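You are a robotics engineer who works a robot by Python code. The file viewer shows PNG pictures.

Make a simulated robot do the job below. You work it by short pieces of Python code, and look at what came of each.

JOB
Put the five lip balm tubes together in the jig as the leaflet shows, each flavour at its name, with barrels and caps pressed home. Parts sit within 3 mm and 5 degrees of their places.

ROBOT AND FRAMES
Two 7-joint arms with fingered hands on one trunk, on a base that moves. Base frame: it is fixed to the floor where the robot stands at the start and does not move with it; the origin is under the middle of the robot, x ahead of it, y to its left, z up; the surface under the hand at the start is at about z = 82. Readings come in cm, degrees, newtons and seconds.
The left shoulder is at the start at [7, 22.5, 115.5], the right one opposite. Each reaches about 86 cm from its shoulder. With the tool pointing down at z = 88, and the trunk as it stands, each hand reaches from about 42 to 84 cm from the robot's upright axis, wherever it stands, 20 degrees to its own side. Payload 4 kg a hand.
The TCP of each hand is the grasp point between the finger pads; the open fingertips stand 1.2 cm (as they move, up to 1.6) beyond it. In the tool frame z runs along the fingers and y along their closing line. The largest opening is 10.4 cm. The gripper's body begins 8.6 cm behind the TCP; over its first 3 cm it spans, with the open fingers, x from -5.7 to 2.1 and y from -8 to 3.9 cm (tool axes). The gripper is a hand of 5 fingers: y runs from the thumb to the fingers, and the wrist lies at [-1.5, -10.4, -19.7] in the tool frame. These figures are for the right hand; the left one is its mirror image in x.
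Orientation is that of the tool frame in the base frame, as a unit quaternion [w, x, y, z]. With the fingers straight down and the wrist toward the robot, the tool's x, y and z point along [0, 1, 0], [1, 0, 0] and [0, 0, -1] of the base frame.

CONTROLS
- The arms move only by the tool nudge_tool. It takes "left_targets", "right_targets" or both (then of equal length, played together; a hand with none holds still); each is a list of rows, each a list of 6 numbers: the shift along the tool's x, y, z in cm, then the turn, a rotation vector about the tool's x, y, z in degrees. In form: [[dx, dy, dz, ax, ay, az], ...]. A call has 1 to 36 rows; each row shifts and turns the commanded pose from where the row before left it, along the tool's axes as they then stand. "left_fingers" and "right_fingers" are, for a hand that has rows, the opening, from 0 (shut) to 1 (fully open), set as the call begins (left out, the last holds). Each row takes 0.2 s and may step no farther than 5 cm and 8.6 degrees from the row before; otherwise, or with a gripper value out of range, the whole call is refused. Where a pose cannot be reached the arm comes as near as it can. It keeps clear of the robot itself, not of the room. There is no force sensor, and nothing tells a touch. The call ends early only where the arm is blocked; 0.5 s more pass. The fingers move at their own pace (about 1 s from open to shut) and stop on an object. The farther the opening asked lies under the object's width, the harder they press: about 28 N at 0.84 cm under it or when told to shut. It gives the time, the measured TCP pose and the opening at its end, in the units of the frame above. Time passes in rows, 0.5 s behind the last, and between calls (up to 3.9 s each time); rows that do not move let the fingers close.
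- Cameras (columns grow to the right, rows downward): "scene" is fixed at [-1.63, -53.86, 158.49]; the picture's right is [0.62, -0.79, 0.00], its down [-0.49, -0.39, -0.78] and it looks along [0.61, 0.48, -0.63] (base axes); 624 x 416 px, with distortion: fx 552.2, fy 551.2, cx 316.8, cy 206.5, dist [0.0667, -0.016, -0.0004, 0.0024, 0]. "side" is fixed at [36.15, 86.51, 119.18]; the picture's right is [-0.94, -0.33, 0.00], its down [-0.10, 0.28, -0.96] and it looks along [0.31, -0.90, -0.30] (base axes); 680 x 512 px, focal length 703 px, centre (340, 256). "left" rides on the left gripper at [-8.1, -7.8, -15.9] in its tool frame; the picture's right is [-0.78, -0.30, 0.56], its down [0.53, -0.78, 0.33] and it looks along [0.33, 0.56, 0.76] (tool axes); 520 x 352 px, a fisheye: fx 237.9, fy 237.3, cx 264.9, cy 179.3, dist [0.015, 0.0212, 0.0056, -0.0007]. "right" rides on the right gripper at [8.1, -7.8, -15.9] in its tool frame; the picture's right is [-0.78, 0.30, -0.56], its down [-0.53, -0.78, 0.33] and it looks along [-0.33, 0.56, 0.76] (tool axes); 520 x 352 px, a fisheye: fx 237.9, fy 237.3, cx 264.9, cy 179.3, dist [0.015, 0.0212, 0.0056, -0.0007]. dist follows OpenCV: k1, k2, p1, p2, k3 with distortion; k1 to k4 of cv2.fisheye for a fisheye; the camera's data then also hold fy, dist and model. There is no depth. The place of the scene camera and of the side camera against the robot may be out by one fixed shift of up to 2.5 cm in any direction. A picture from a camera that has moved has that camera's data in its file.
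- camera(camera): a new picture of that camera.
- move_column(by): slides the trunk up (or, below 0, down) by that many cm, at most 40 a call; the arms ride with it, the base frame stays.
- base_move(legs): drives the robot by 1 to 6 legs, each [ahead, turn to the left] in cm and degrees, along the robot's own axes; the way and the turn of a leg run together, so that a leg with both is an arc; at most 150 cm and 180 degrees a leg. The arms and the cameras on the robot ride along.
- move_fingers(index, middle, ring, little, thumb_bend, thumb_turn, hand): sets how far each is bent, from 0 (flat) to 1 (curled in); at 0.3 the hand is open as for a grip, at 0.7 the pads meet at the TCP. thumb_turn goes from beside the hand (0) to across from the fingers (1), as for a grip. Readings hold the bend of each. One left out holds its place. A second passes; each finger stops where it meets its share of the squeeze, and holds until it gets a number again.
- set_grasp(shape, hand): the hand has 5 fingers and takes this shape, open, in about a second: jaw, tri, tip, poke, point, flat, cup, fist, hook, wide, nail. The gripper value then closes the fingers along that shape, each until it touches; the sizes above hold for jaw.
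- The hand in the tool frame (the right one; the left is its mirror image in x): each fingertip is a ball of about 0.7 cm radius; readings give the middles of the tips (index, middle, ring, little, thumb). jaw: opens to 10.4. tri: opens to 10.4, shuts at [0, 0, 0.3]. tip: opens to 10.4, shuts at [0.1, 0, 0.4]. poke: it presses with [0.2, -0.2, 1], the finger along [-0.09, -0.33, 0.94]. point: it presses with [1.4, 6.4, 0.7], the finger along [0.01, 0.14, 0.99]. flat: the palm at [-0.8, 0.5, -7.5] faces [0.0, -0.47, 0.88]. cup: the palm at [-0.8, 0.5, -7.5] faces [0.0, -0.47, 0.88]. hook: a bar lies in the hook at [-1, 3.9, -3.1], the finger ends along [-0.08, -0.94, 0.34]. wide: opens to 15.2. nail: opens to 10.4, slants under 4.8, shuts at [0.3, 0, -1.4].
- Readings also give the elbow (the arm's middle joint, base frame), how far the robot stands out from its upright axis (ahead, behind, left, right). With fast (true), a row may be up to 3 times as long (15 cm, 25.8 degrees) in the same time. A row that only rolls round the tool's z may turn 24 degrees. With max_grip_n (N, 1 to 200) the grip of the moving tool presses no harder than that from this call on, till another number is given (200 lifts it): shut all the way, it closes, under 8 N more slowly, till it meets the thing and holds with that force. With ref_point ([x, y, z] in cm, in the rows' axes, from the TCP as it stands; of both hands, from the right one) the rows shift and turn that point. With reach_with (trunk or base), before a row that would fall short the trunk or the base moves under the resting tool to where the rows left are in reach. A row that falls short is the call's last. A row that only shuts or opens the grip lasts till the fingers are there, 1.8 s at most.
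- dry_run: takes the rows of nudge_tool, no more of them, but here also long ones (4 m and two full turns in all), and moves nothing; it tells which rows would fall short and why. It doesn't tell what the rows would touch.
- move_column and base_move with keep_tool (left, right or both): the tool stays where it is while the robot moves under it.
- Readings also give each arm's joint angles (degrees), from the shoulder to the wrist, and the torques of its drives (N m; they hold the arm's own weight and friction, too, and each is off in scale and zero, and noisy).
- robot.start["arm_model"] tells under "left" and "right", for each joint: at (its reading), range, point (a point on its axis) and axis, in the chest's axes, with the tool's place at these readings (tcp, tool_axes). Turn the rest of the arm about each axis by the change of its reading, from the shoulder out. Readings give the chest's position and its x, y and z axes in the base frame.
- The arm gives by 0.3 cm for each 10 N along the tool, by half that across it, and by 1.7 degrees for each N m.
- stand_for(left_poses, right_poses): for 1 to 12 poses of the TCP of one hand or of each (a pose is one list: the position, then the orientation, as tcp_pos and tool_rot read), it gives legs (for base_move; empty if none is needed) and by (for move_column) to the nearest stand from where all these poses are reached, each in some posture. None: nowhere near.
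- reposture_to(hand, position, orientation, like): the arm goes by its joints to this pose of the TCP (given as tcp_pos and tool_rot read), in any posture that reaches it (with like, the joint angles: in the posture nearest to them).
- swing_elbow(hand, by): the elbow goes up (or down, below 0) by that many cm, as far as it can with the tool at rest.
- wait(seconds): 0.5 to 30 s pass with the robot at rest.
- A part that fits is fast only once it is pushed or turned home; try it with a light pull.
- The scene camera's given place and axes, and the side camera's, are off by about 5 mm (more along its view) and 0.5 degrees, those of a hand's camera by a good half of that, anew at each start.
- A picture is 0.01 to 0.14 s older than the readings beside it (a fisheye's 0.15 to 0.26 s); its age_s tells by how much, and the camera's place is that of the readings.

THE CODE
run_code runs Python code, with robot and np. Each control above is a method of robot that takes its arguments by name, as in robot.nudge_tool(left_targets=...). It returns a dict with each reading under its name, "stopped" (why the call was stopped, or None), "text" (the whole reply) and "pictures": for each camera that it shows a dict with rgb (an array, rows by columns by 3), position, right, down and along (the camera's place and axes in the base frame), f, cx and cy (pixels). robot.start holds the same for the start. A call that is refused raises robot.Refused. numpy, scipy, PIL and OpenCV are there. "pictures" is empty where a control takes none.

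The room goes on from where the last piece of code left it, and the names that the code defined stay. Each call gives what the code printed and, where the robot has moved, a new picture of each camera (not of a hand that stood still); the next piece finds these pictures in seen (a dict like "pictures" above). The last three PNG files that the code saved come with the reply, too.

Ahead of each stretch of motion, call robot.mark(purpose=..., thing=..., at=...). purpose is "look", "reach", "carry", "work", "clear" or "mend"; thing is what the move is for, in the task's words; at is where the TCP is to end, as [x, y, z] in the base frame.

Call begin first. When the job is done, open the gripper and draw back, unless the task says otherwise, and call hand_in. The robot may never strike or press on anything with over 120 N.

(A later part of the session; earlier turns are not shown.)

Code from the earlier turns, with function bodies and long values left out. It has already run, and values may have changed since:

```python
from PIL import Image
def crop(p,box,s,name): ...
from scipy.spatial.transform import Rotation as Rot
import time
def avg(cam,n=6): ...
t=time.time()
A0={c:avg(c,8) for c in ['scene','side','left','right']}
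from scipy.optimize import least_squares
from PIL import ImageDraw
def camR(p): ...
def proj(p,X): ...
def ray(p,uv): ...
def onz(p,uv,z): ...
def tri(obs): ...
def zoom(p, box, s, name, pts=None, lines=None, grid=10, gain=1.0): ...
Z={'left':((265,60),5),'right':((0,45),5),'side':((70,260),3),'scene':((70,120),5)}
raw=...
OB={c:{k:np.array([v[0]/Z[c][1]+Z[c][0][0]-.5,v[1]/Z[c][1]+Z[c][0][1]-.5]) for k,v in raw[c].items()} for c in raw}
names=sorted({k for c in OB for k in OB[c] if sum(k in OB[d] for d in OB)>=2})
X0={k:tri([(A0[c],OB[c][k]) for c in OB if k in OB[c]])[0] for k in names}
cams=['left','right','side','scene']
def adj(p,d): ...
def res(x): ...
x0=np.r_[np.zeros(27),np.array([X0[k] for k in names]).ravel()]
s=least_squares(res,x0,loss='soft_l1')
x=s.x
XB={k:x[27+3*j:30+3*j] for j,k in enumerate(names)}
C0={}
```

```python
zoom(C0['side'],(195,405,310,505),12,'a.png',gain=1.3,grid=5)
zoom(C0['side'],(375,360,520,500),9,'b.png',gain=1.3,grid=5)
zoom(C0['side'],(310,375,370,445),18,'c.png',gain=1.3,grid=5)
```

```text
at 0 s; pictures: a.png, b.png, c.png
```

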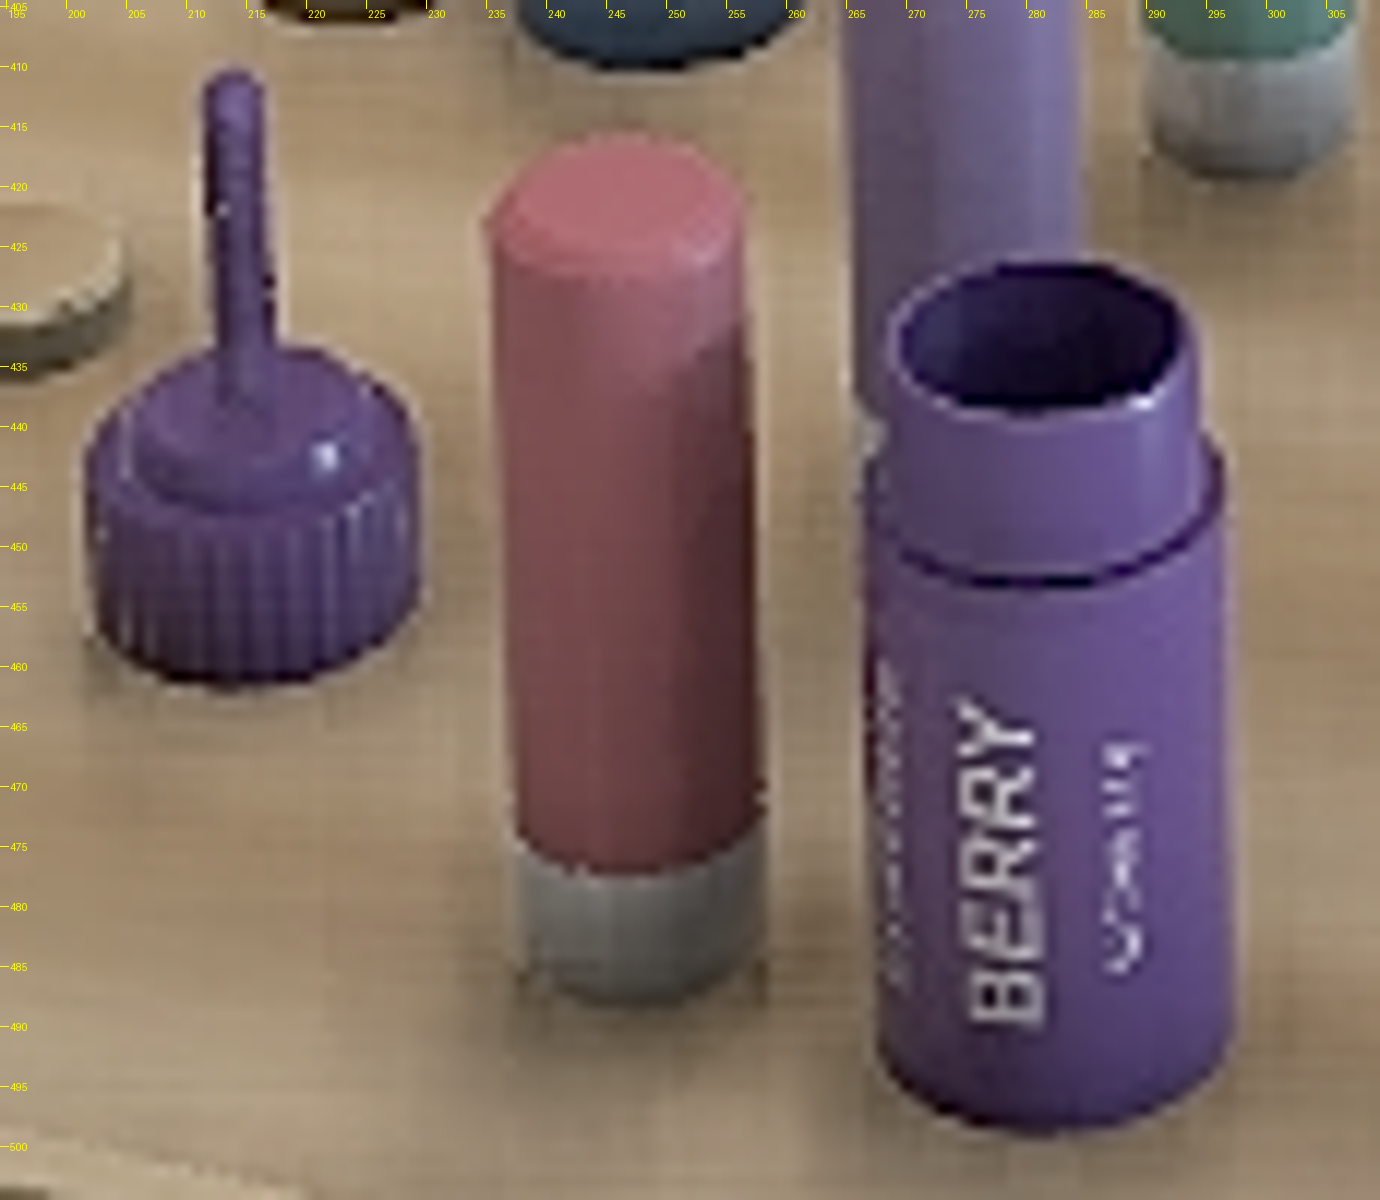

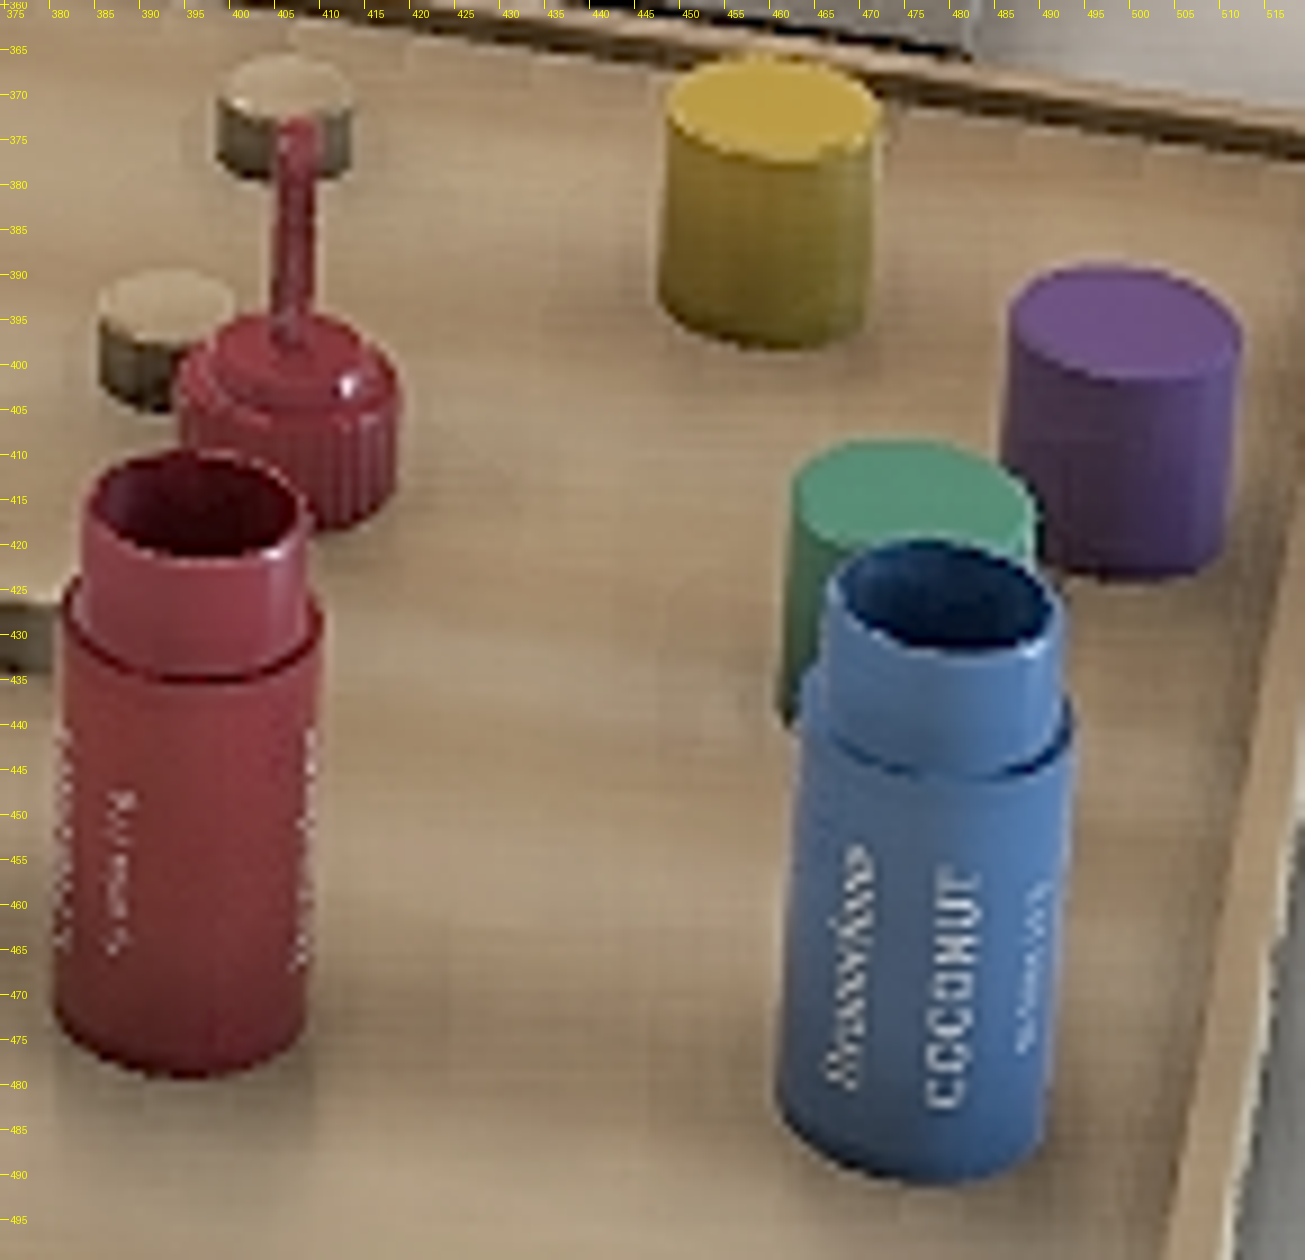

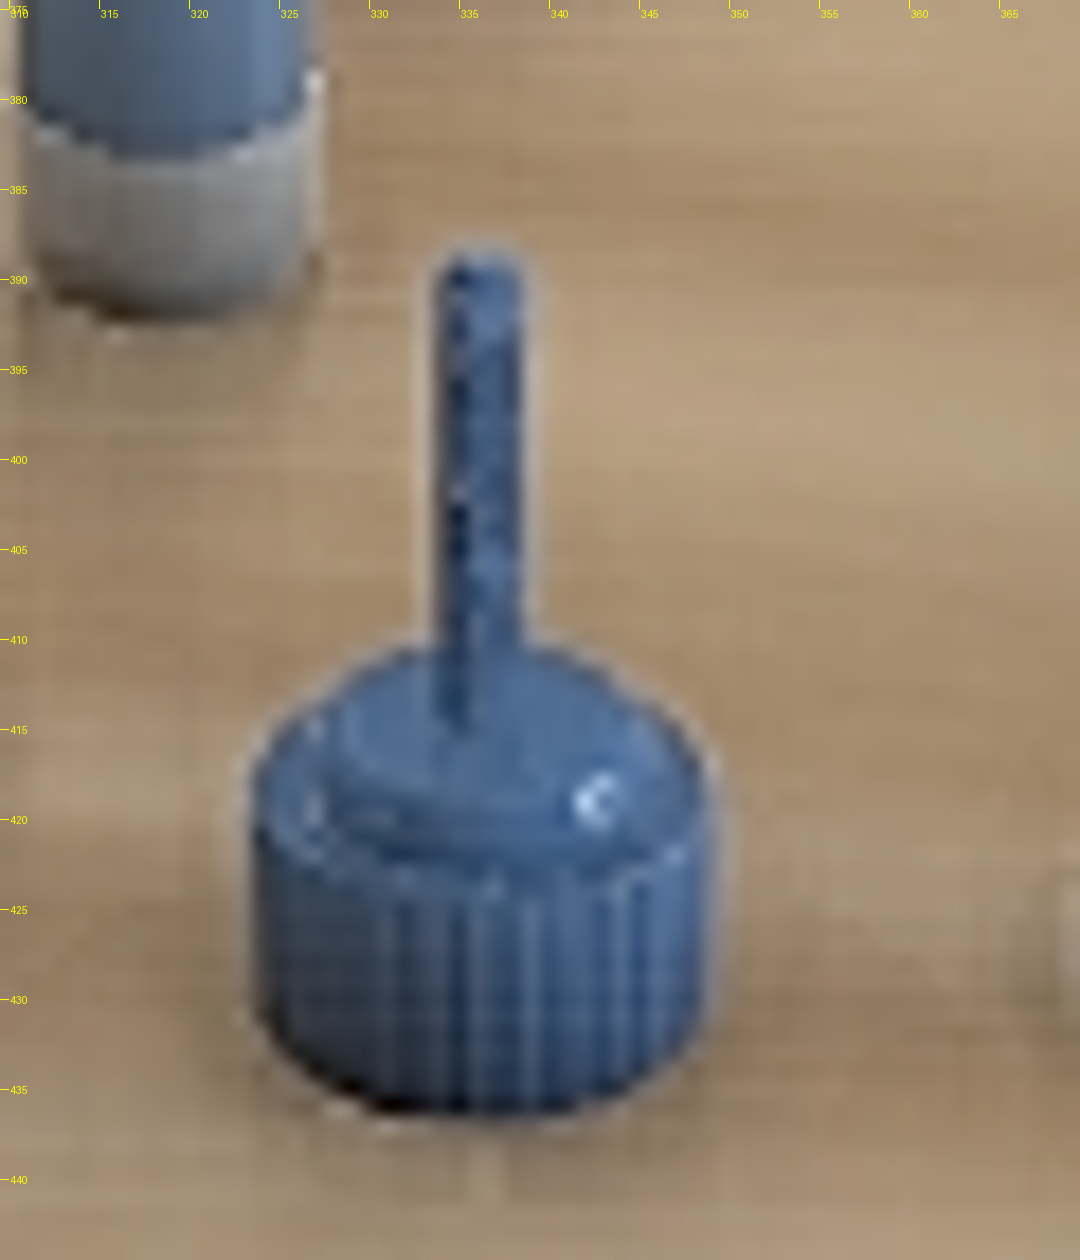

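```python
def circ(c,r,n=48):
    a=np.linspace(0,2*np.pi,n); return np.c_[c[0]+r*np.cos(a),c[1]+r*np.sin(a),np.full(n,c[2])]
p=C0['side']
def zfront(k,r,v):
    from scipy.optimize import brentq
    return brentq(lambda z:proj(p,circ([*XB[k][:2],z],r))[:,1].max()-v,75,95)
def rad(k,z,w):
    u=proj(p,circ([*XB[k][:2],z],1.))[:,0]; return w/(u.max()-u.min())
A=lambda y:y/12+405-.5
print('base r',rad('basP',83.5,(423-85)/12),'spig',rad('basP',84.2,(375-130)/12),'spindle',rad('basP',86,62/12))
print('base bottom',zfront('basP',1.3,A(688)),'top',zfront('basP',1.3,A(540)),'spig top',zfront('basP',.75,A(470)))
print('balm r',rad('balR',86,(755-500)/12),'bottom',zfront('balR',.9,A(1008)),'cup top',zfront('balR',.9,A(875)))
print('barrel r',rad('barP',86,(1228-865)/12),'neck',rad('barP',88,(1197-887)/12),'in',rad('barP',88.2,(1180-903)/12),'bottom',zfront('barP',1.3,A(1135)),'shoulder',zfront('barP',1.3,A(590)))
B=lambda y:y/9+360-.5
print('cap r',rad('capP',85.2,(1243-1010)/9),rad('capY',85.2,(882-665)/9),'bottom',zfront('capP',1.3,B(580)),zfront('capY',1.3,B(350)))
print('hole r',rad('h1',83.96,(531-308)/10),rad('h2',83.96,(592-380)/10))
print('peg',rad('q5',83.5,(355-217)/9),zfront('q5',.85,B(180)))
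for uv in [(170,785),(728,857),(500,127),(945,172)]:
    print('jig corner',onz(p,[uv[0]/10+410-.5,uv[1]/10+265-.5],83.96))
L=[proj(p,circ(XB['h%d'%i],1.42)) for i in range(1,6)]+[(proj(p,circ(XB['h%d'%i]-[0,0,.45],1.38)),(255,0,0)) for i in range(1,6)]
zoom(p,(415,275,500,370),13,'a.png',lines=L,gain=1.3)
```

```text
base r 1.28875922858008 spig 0.931057542532978 spindle 0.23359584991820928
base bottom 82.64250920420469 top 83.93843032053171 spig top 84.19547677182311
balm r 0.9073085327849271 bottom 82.57978803540959 cup top 83.69397874096818
barrel r 1.2775238611170134 neck 1.0798964324949447 in 0.9639477064929549 bottom 82.57790552226716 shoulder 86.98976518272502
cap r 1.2851050928282362 1.2934159491595474 bottom 82.5951929061401 82.56557620947953
hole r 1.3855393274566363 1.382988256947802
peg 0.8730494523553033 82.6395667381247
jig corner [[51.08128537  9.29787651 83.96      ]]
jig corner [[44.33690846  9.03053285 83.96      ]]
jig corner [[ 51.59522503 -16.45797967  83.96      ]]
jig corner [[ 44.81659266 -16.73563291  83.96      ]]
at 0 s; pictures: a.png
```

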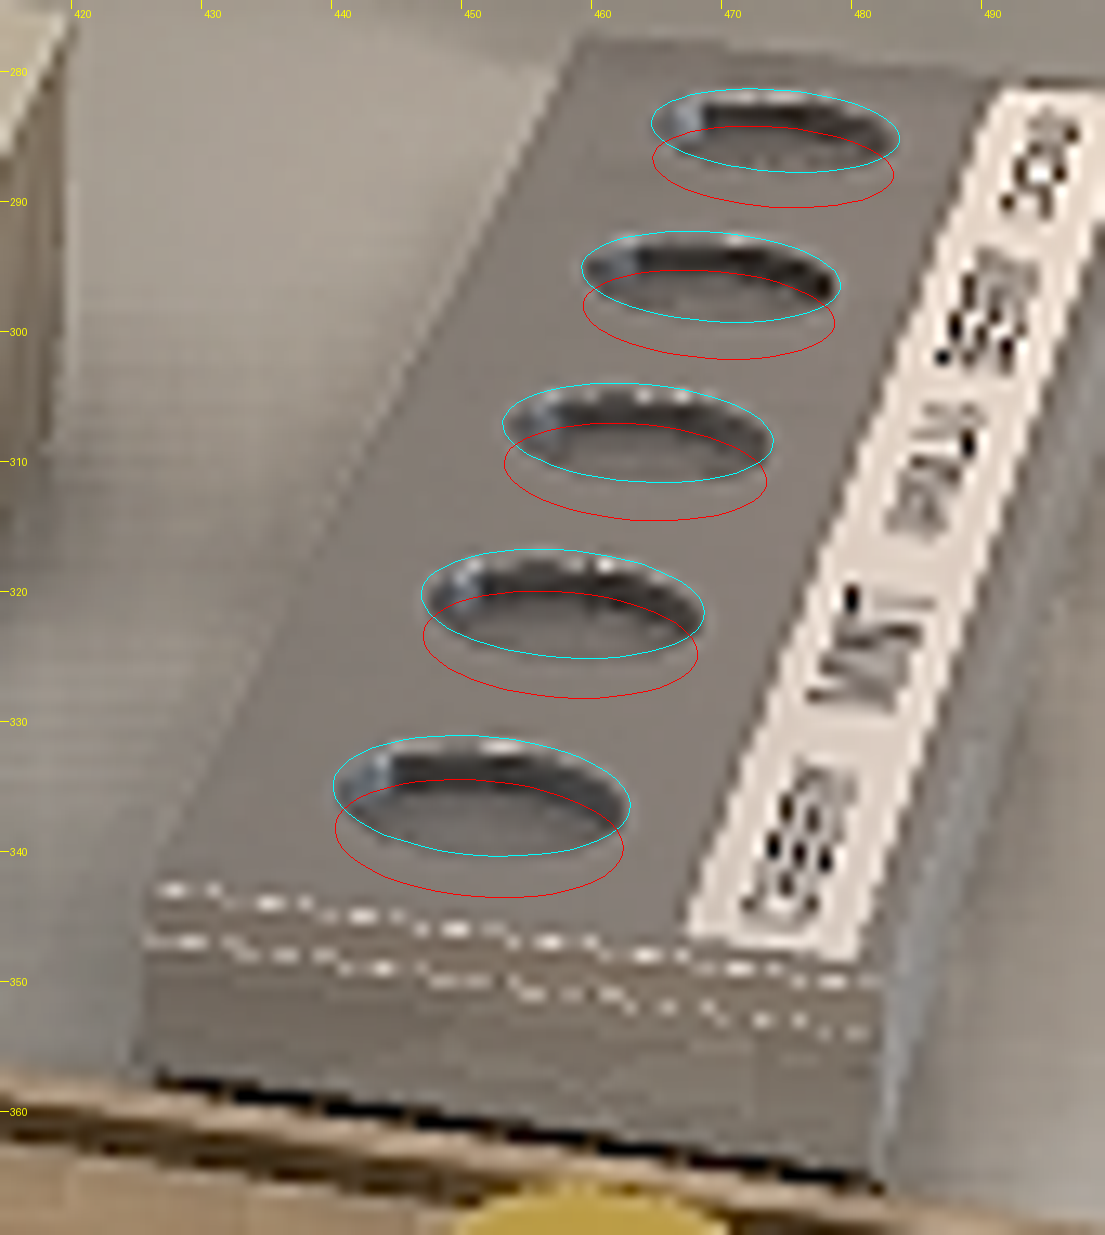

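```python
def q2R(q): return Rot.from_quat([q[1],q[2],q[3],q[0]]).as_matrix()
def R2q(R):
    q=Rot.from_matrix(R).as_quat(); return [float(q[3]),float(q[0]),float(q[1]),float(q[2])]
st=robot.start
def tipsW(r,h='left'):
    return np.array(r[h+'_tcp_pos'])+np.array(r[h+'_fingertips'])@q2R(r[h+'_tool_rot']).T
T=np.r_[tipsW(st),tipsW(st,'right')]
def ballc(p,c,r):
    d=c-p['position'];d/=np.linalg.norm(d);a=np.cross(d,[0,0,1.]);a/=np.linalg.norm(a);b=np.cross(d,a);t=np.linspace(0,2*np.pi,30)
    return proj(p,c+r*(np.outer(np.cos(t),a)+np.outer(np.sin(t),b)))
zoom(C0['side'],(280,0,510,170),6,'a.png',lines=[ballc(C0['side'],c,.7) for c in T],gain=1.6)
zoom(C0['scene'],(50,0,300,150),5,'b.png',lines=[ballc(C0['scene'],c,.7) for c in T],gain=1.6)
zoom(C0['left'],(130,110,330,310),6,'c.png',lines=[ballc(C0['left'],c,.7) for c in T[:5]],gain=1.6)
print(st['left_tcp_pos'],st['left_tool_rot'],st['left_fingertips'])
```

```text
[48.36, 37.37, 113.02] [0.0, 0.707, 0.707, 0.0] [[-0.65, 5.79, 0.31], [0.99, 5.95, 0.44], [2.77, 6.01, 0.01], [4.28, 5.7, -1.89], [-0.06, -5.91, 0.17]]
at 0 s; pictures: a.png, b.png, c.png
```

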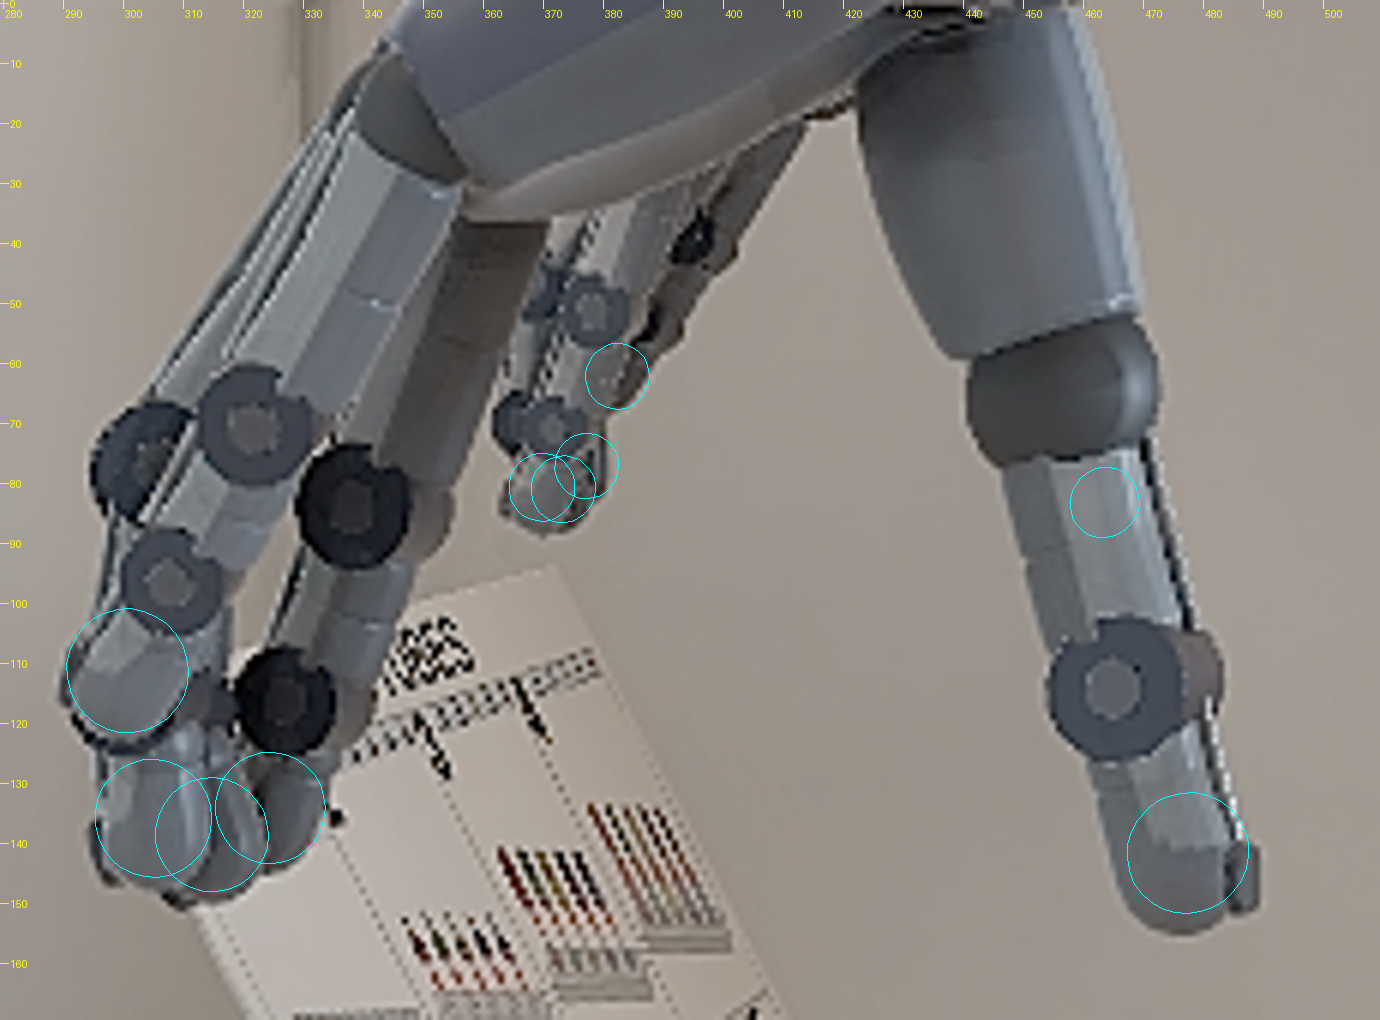

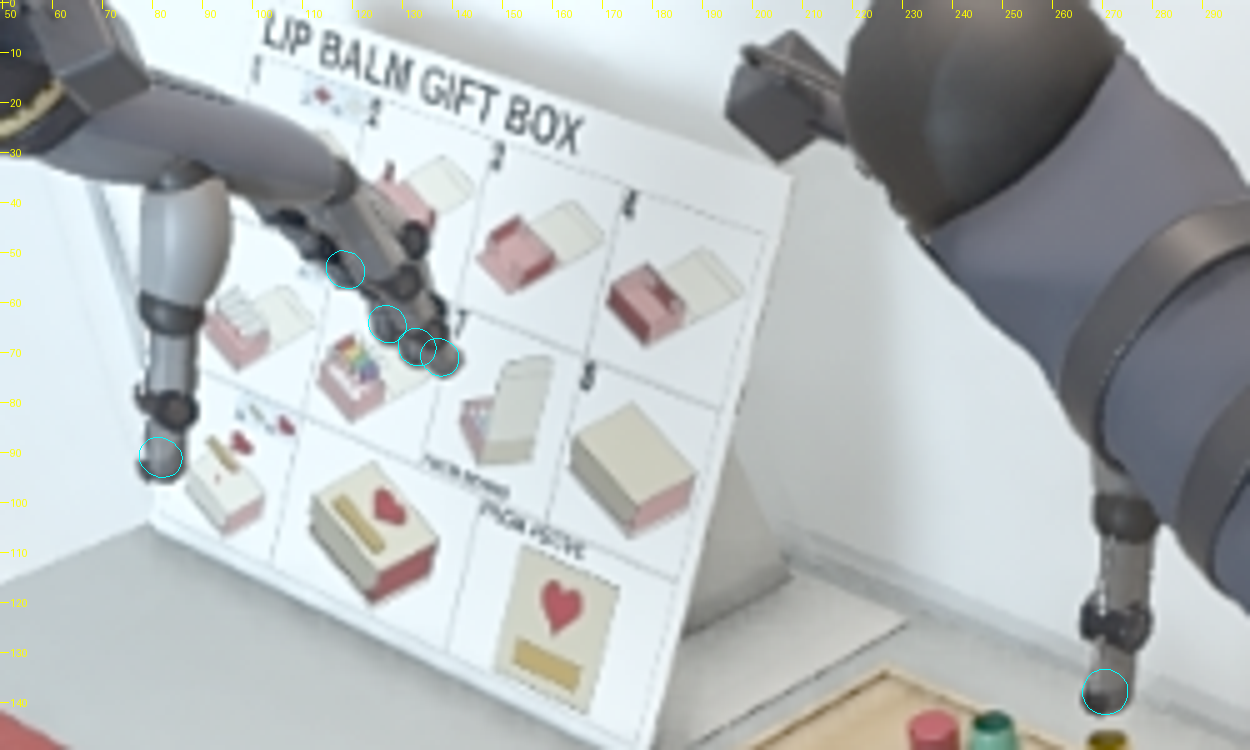

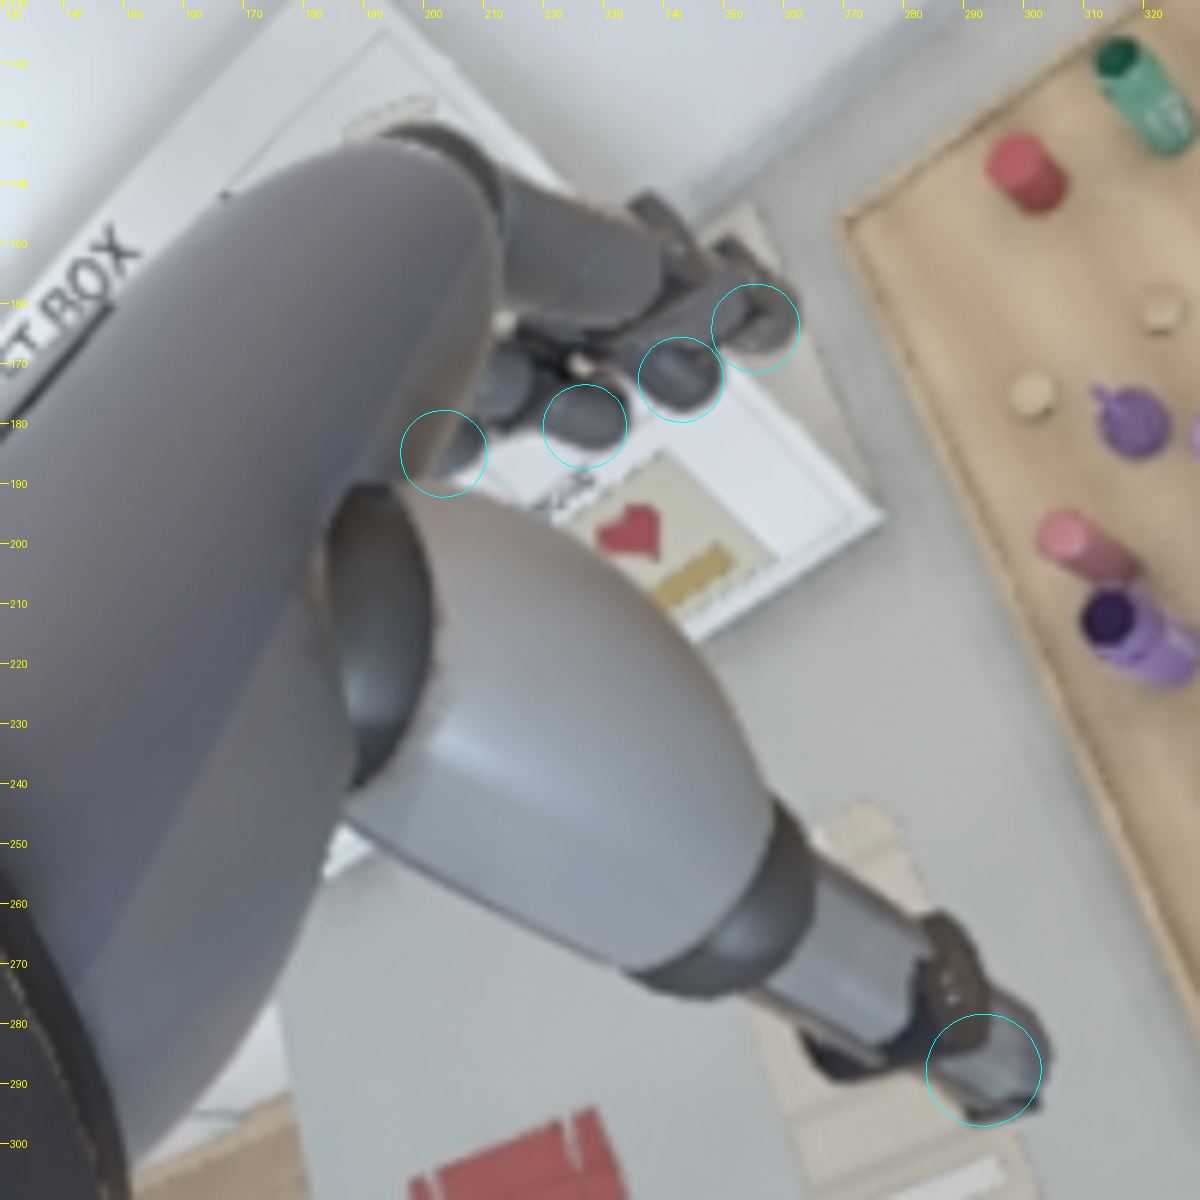

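```python
print('giftboard BR',tri([(C0['left'],(277,195.5)),(C0['right'],(24,83)),(C0['scene'],(179.5,152.5))]))
print('giftboard TR',tri([(C0['left'],(189,103)),(C0['scene'],(207.5,35))]))
print('gift BL',onz(C0['scene'],(78,104),82))
print('tubes BL',tri([(C0['right'],(229,249)),(C0['side'],(380,274))]), onz(C0['right'],(229,249),82))
print('tubes TL',tri([(C0['scene'],(414.5,123)),(C0['side'],(306,138))]))
print('tubes BR',tri([(C0['scene'],(586,389)),(C0['side'],(438,223))]))
print('wall',onz(C0['left'],[(265,128),(350,64)],82),onz(C0['right'],[(130,70),(250,148)],82))
print('table edge',onz(C0['left'],[(400,318),(510,251)],82),onz(C0['side'],[(583,222),(581,500)],82))
print('block',[tri([(C0['right'],a),(C0['side'],b)]) for a,b in [((177,254),(414,291)),((204.5,266),(420,275.5))]])
AM=st['arm_model']
def fk(h,q,chest=None,allp=False):
    m=AM[h]; chest=np.array([0.07,-0.02,115.52]) if chest is None else np.array(chest)
    R=np.eye(3);t=np.zeros(3);pts=[];ax=[]
    for i in range(7):
        a=np.array(m['axis'][i]);a=a/np.linalg.norm(a);pp=np.array(m['point'][i])
        pts.append(R@pp+t+chest);ax.append(R@a)
        Ri=Rot.from_rotvec(a*np.radians(q[i]-m['at'][i])).as_matrix()
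        t=t+R@(pp-Ri@pp);R=R@Ri
    P_=R@np.array(m['tcp'])+t+chest; Rt=R@np.array(m['tool_axes']).T
    return (P_,Rt,np.array(pts),np.array(ax)) if allp else (P_,Rt)
def Ry(psi,tilt=0):
    R0=np.array([[0,1,0],[1,0,0],[0,0,-1.]]).T
    return Rot.from_euler('z',psi,degrees=True).as_matrix()@R0@Rot.from_euler('x',tilt,degrees=True).as_matrix()
def ik(h,P_,R,q0,chest=None,w=0.002):
    rg=np.array(AM[h]['range']);q0=np.clip(np.array(q0,float),rg[:,0]+3.01,rg[:,1]-3.01)
    def f(q):
        p,r=fk(h,q,chest); return np.r_[p-P_,np.degrees(Rot.from_matrix(r@R.T).as_rotvec())*.3,(q-q0)*w]
    s=least_squares(f,q0,bounds=(rg[:,0]+3,rg[:,1]-3)); return s.x,np.linalg.norm(s.fun[:6])
qL=st['left_joint angles']
for dz in [0,-8]:
  print('trunk',dz)
  for k in ['capR','barY','barB','capP','basB','h1','h5']:
    out=[]
    for psi in [-120,-90,-60,-30,0,30,60,90]:
        q,e=ik('left',np.r_[XB[k][:2],86],Ry(psi),qL,[0.07,0,115.5+dz]); out.append('%5.1f'%e)
    print(k,out)
```

```text
giftboard BR (array([68.08679659, 48.291366  , 82.23615372]), [array([-0. , -0.2]), array([0.4, 0. ]), array([-0.6, -0. ])])
giftboard TR (array([ 82.05726873,  48.0207152 , 108.28342093]), [array([-0.8, -0.6]), array([-0.1,  1. ])])
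gift BL [[67.13423634 90.79184481 82.        ]]
tubes BL (array([ 62.41018992, -11.430584  ,  84.67663124]), [array([ 0.7, -2.7]), array([3.8, 0.9])]) [[ 62.56397297 -12.56498299  82.        ]]
tubes TL (array([ 76.38148891, -12.00280012, 106.54434661]), [array([-3.2, 10.4]), array([ -6.6, -11.3])])
tubes BR (array([ 62.74715031, -54.05569393,  82.33197472]), [array([-0.3,  0.5]), array([-0.3, -0.3])])
wall [[89.30730132 43.97100708 82.        ]
 [90.06705184 13.4686497  82.        ]] [[88.28070158 31.59245226 82.        ]
 [89.91624661 -7.12005561 82.        ]]
table edge [[32.42901351 35.13228448 82.        ]
 [32.86637897 12.44278328 82.        ]] [[ 34.0112368  -66.76030747  82.        ]
 [ 32.41826876  32.09271516  82.        ]]
block [(array([55.46991359, -1.67217332, 86.36227949]), [array([-0.1,  0.5]), array([-0.6, -0.1])]), (array([55.86482368, -7.35351362, 86.69761466]), [array([ 0., -0.]), array([0., 0.])])]
trunk 0
capR ['  9.7', '  7.1', '  3.9', '  0.8', '  0.0', '  0.0', '  0.0', '  3.0']
barY ['  8.8', '  6.0', '  2.7', '  0.0', '  0.0', '  0.0', '  0.6', '  3.8']
barB ['  0.0', '  0.0', '  0.0', '  0.0', '  0.0', '  0.0', '  0.0', '  0.0']
capP ['  0.0', '  0.0', '  0.0', '  0.0', '  0.0', '  0.0', '  0.0', '  1.1']
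basB ['  0.0', '  0.0', '  0.0', '  0.0', '  0.0', '  0.0', '  0.0', '  0.0']
h1 ['  0.0', '  0.0', '  0.0', '  0.0', '  0.0', '  0.0', '  0.0', '  0.1']
h5 ['  0.0', '  0.0', '  0.0', '  0.0', '  0.0', '  0.0', '  0.7', '  2.8']
trunk -8
capR ['  9.4', '  6.7', '  3.5', '  0.3', '  0.0', '  0.0', '  0.0', '  2.5']
barY ['  8.5', '  5.6', '  2.3', '  0.0', '  0.0', '  0.0', '  0.1', '  3.3']
barB ['  0.0', '  0.0', '  0.0', '  0.0', '  0.0', '  0.0', '  0.0', '  0.0']
capP ['  0.0', '  0.0', '  0.0', '  0.0', '  1.2', '  0.4', '  0.0', '  0.9']
basB ['  0.0', '  0.0', '  0.0', '  0.0', '  0.0', '  0.0', '  0.0', '  0.0']
h1 ['  0.0', '  0.0', '  0.0', '  0.0', '  0.0', '  0.0', '  0.0', '  0.0']
h5 ['  0.0', '  0.0', '  0.0', '  0.0', '  0.0', '  0.0', '  0.6', '  2.7']
at 0 s; pictures: none, as the robot has not moved
```

```python
robot.mark(purpose='reach',thing='coconut twist base',at=[55.6,29.6,84.2])
r=robot.set_grasp(shape='tri',hand='left'); print(r['text'])
A1={c:avg(c,4) for c in ['scene','side','left']}
def cal(c,p):
    q=dict(p); q['position']=C0[c]['position']; q['R']=C0[c]['R']; return q
T=tipsW(r)
p=cal('side',A1['side']); zoom(p,(280,0,510,170),6,'a.png',lines=[ballc(p,c,.7) for c in T],gain=1.6)
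p=cal('scene',A1['scene']); zoom(p,(50,0,170,110),8,'b.png',lines=[ballc(p,c,.7) for c in T],gain=1.6)
p=cal('left',A1['left']); zoom(p,(130,110,330,310),6,'c.png',lines=[ballc(p,c,.7) for c in T],gain=1.6)
```

```text
time: 0.9
left_tcp_pos: [48.35, 37.36, 113.02]
left_tool_rot: [0.0, 0.707, 0.707, 0.0]
left_grip_width: 10.22
left_shape: tri
left_bend: [0.31, 0.3, 0.92, 0.92, 0.3, 0.97]
left_fingertips: [[-0.74, 5.8, 0.28], [0.84, 5.9, 0.35], [2.48, -0.8, -5.0], [3.52, -0.88, -5.7], [-0.06, -5.91, 0.17]]
left_joint angles: [58.8, 58.6, -11.6, 112.4, 66.5, -112.0, 27.1]
left_joint torques: [10.29, 5.22, 3.57, -0.22, -0.28, 0.68, 0.05]
left_elbow: [23.05, 50.61, 107.89]
right_tcp_pos: [56.15, -1.54, 114.56]
right_tool_rot: [0.0, 0.707, 0.707, 0.0]
right_grip_width: 10.36
right_shape: jaw
right_bend: [0.3, 0.3, 0.3, 0.3, 0.3, 0.97]
right_fingertips: [[0.63, 5.88, 0.25], [-1.13, 5.93, 0.39], [-2.82, 5.91, -0.01], [-4.29, 5.68, -1.86], [-0.05, -5.96, 0.28]]
right_joint angles: [101.6, 17.9, -71.2, 92.3, -114.1, 100.5, -111.9]
right_joint torques: [25.76, -0.3, 5.7, 2.37, -0.48, -0.12, 0.15]
right_elbow: [38.1, -30.92, 122.71]
trunk travel left (down, up): [-65.0, 29.0]
robot x, y, heading: [-0.19, 0.09, 0.1]
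stands out: [63.8, 27.0, 58.4, 37.9]
chest position: [0.07, -0.02, 115.52]
chest axes: [[1.0, 0.0, -0.0001], [0.0, 1.0, -0.0001], [0.0001, 0.0001, 1.0]]
at 1 s; pictures: scene, side, a.png, b.png, c.png
```

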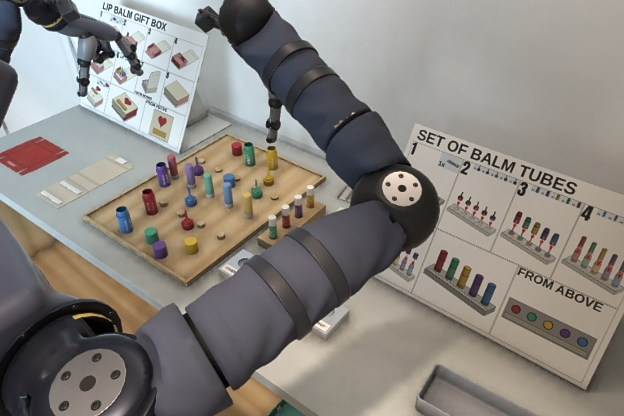

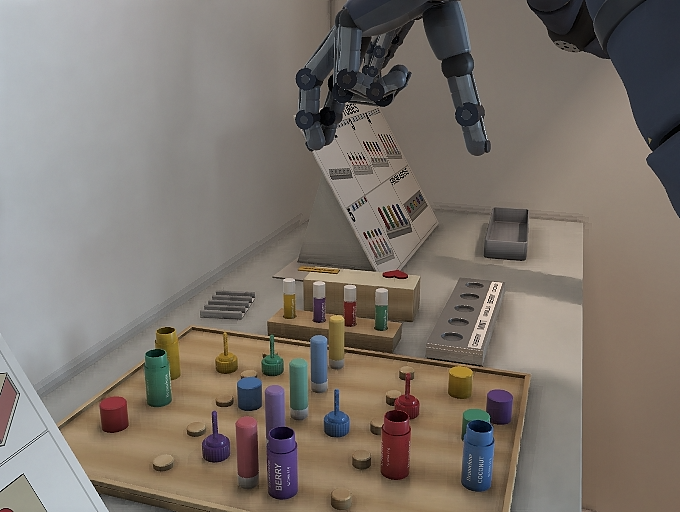

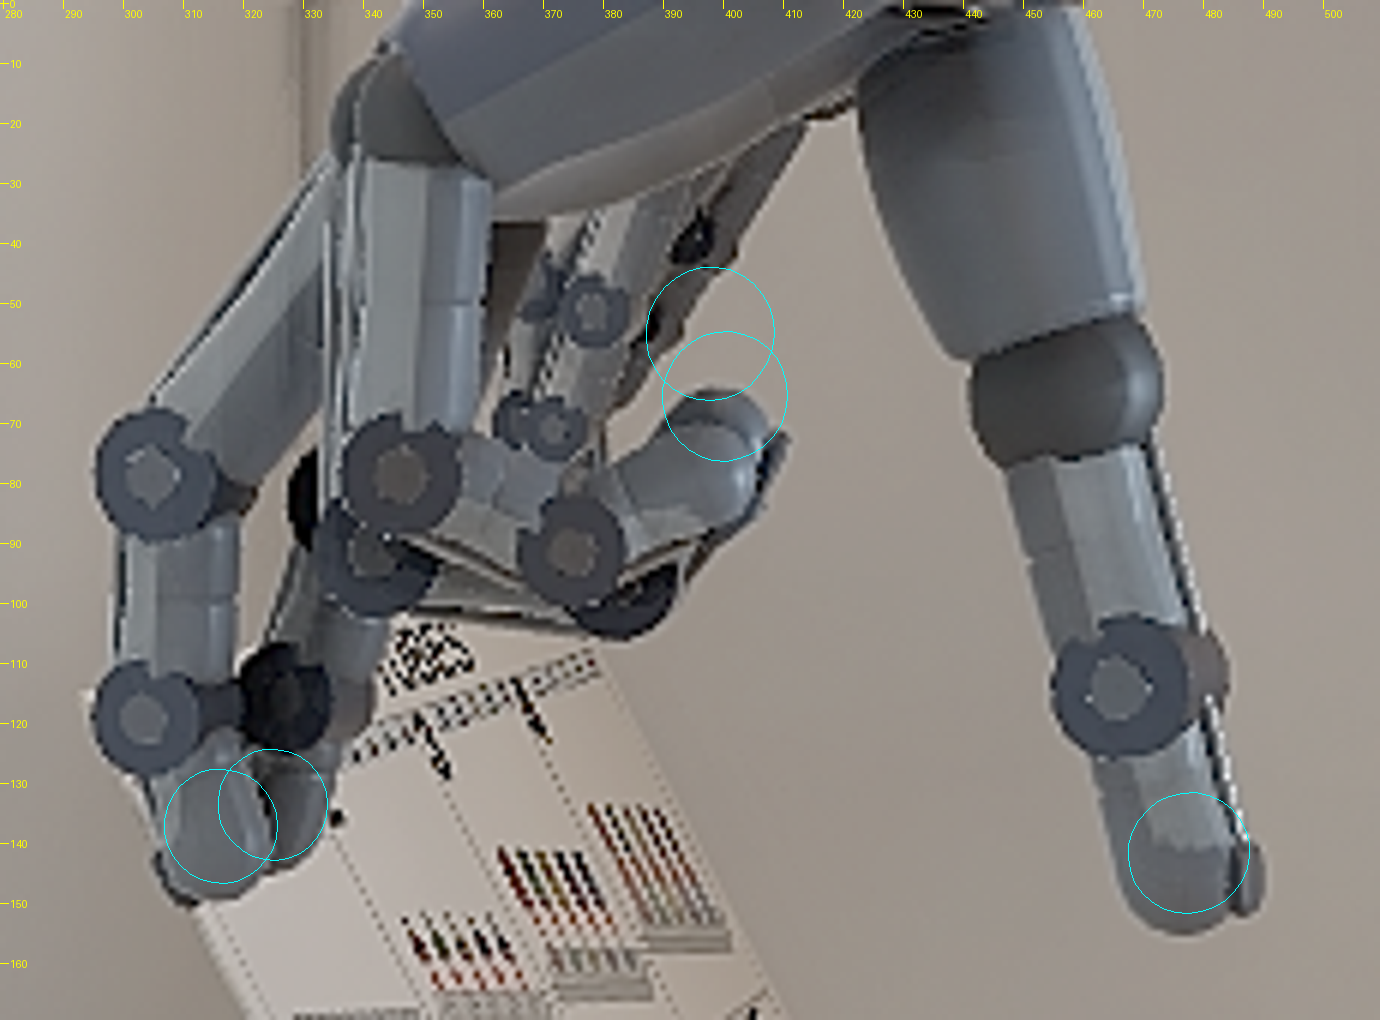

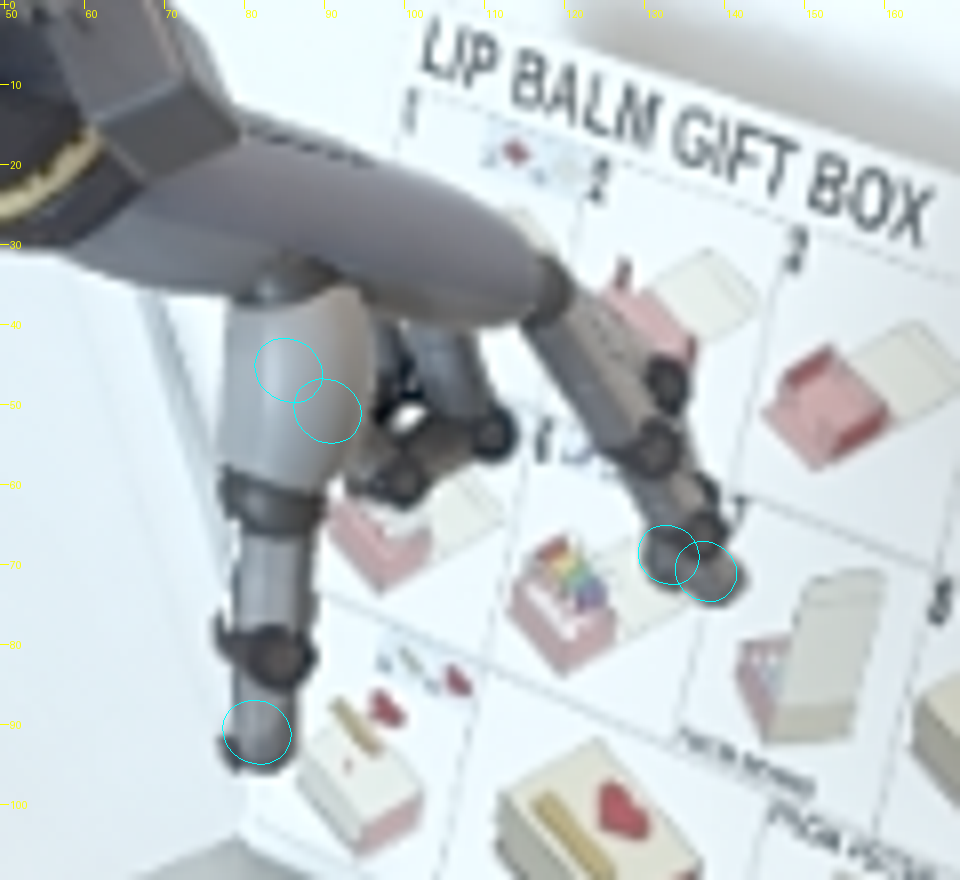

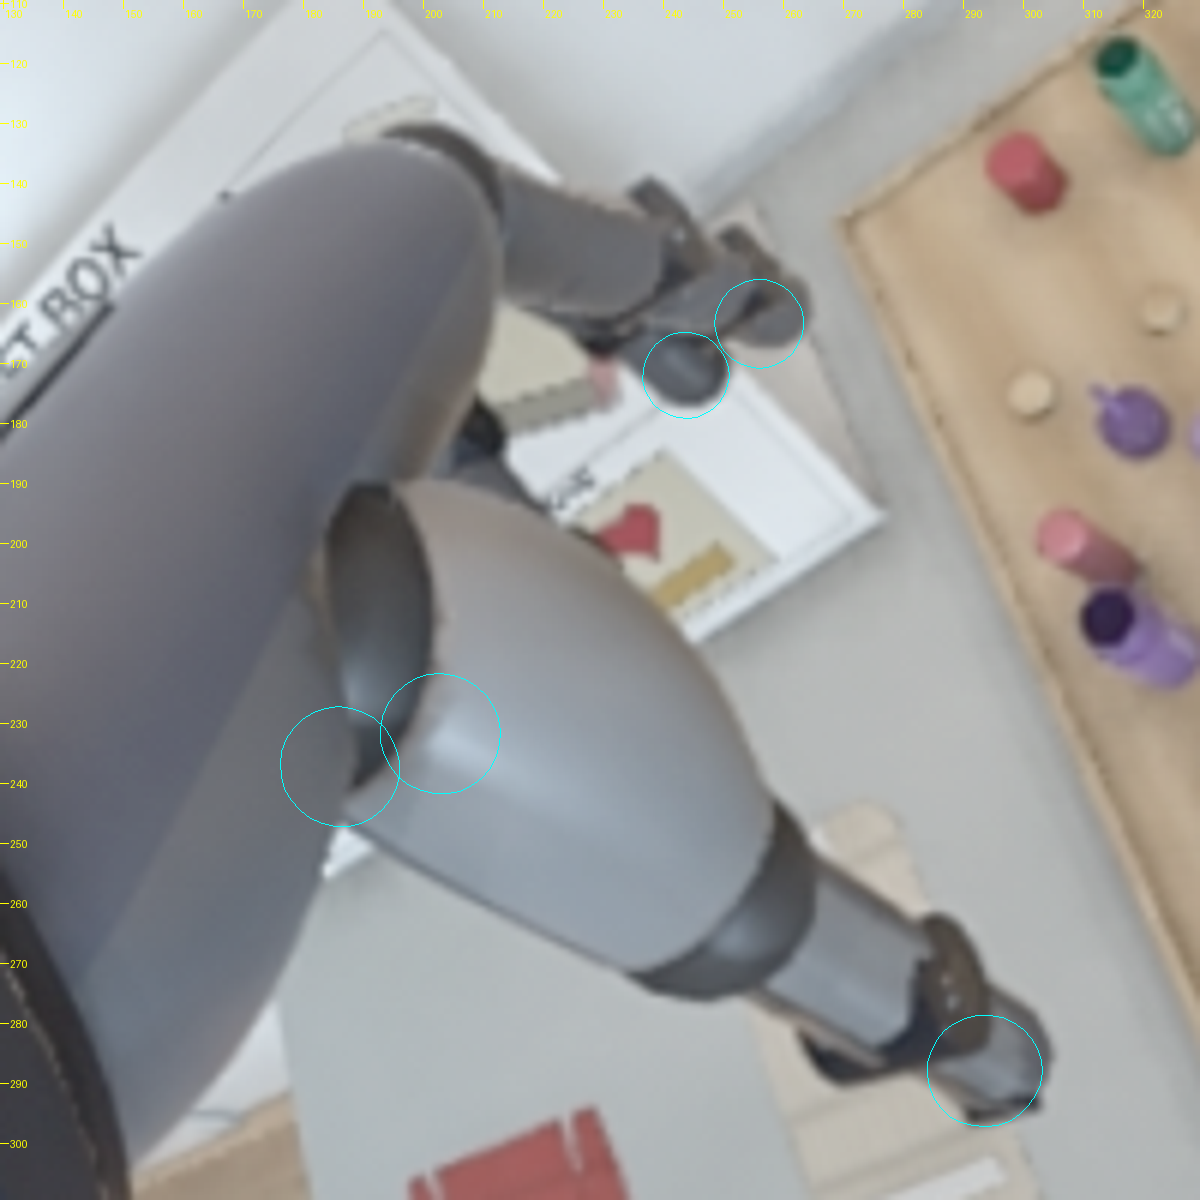

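```python
r=robot.camera(camera='side'); print({k:v for k,v in r.items() if k!='pictures'}, r['pictures']['side']['age_s'])
A1={c:avg(c,3) for c in ['scene','side']}
p=cal('side',A1['side']); zoom(p,(280,0,510,170),6,'a.png',lines=[ballc(p,c,.7) for c in T],gain=1.6)
p=cal('scene',A1['scene']); zoom(p,(50,0,170,110),8,'b.png',lines=[ballc(p,c,.7) for c in T],gain=1.6)
```

```text
{'stopped': None, 'text': 'taken', 'taken': ''} 0.114
at 1 s; pictures: a.png, b.png
```

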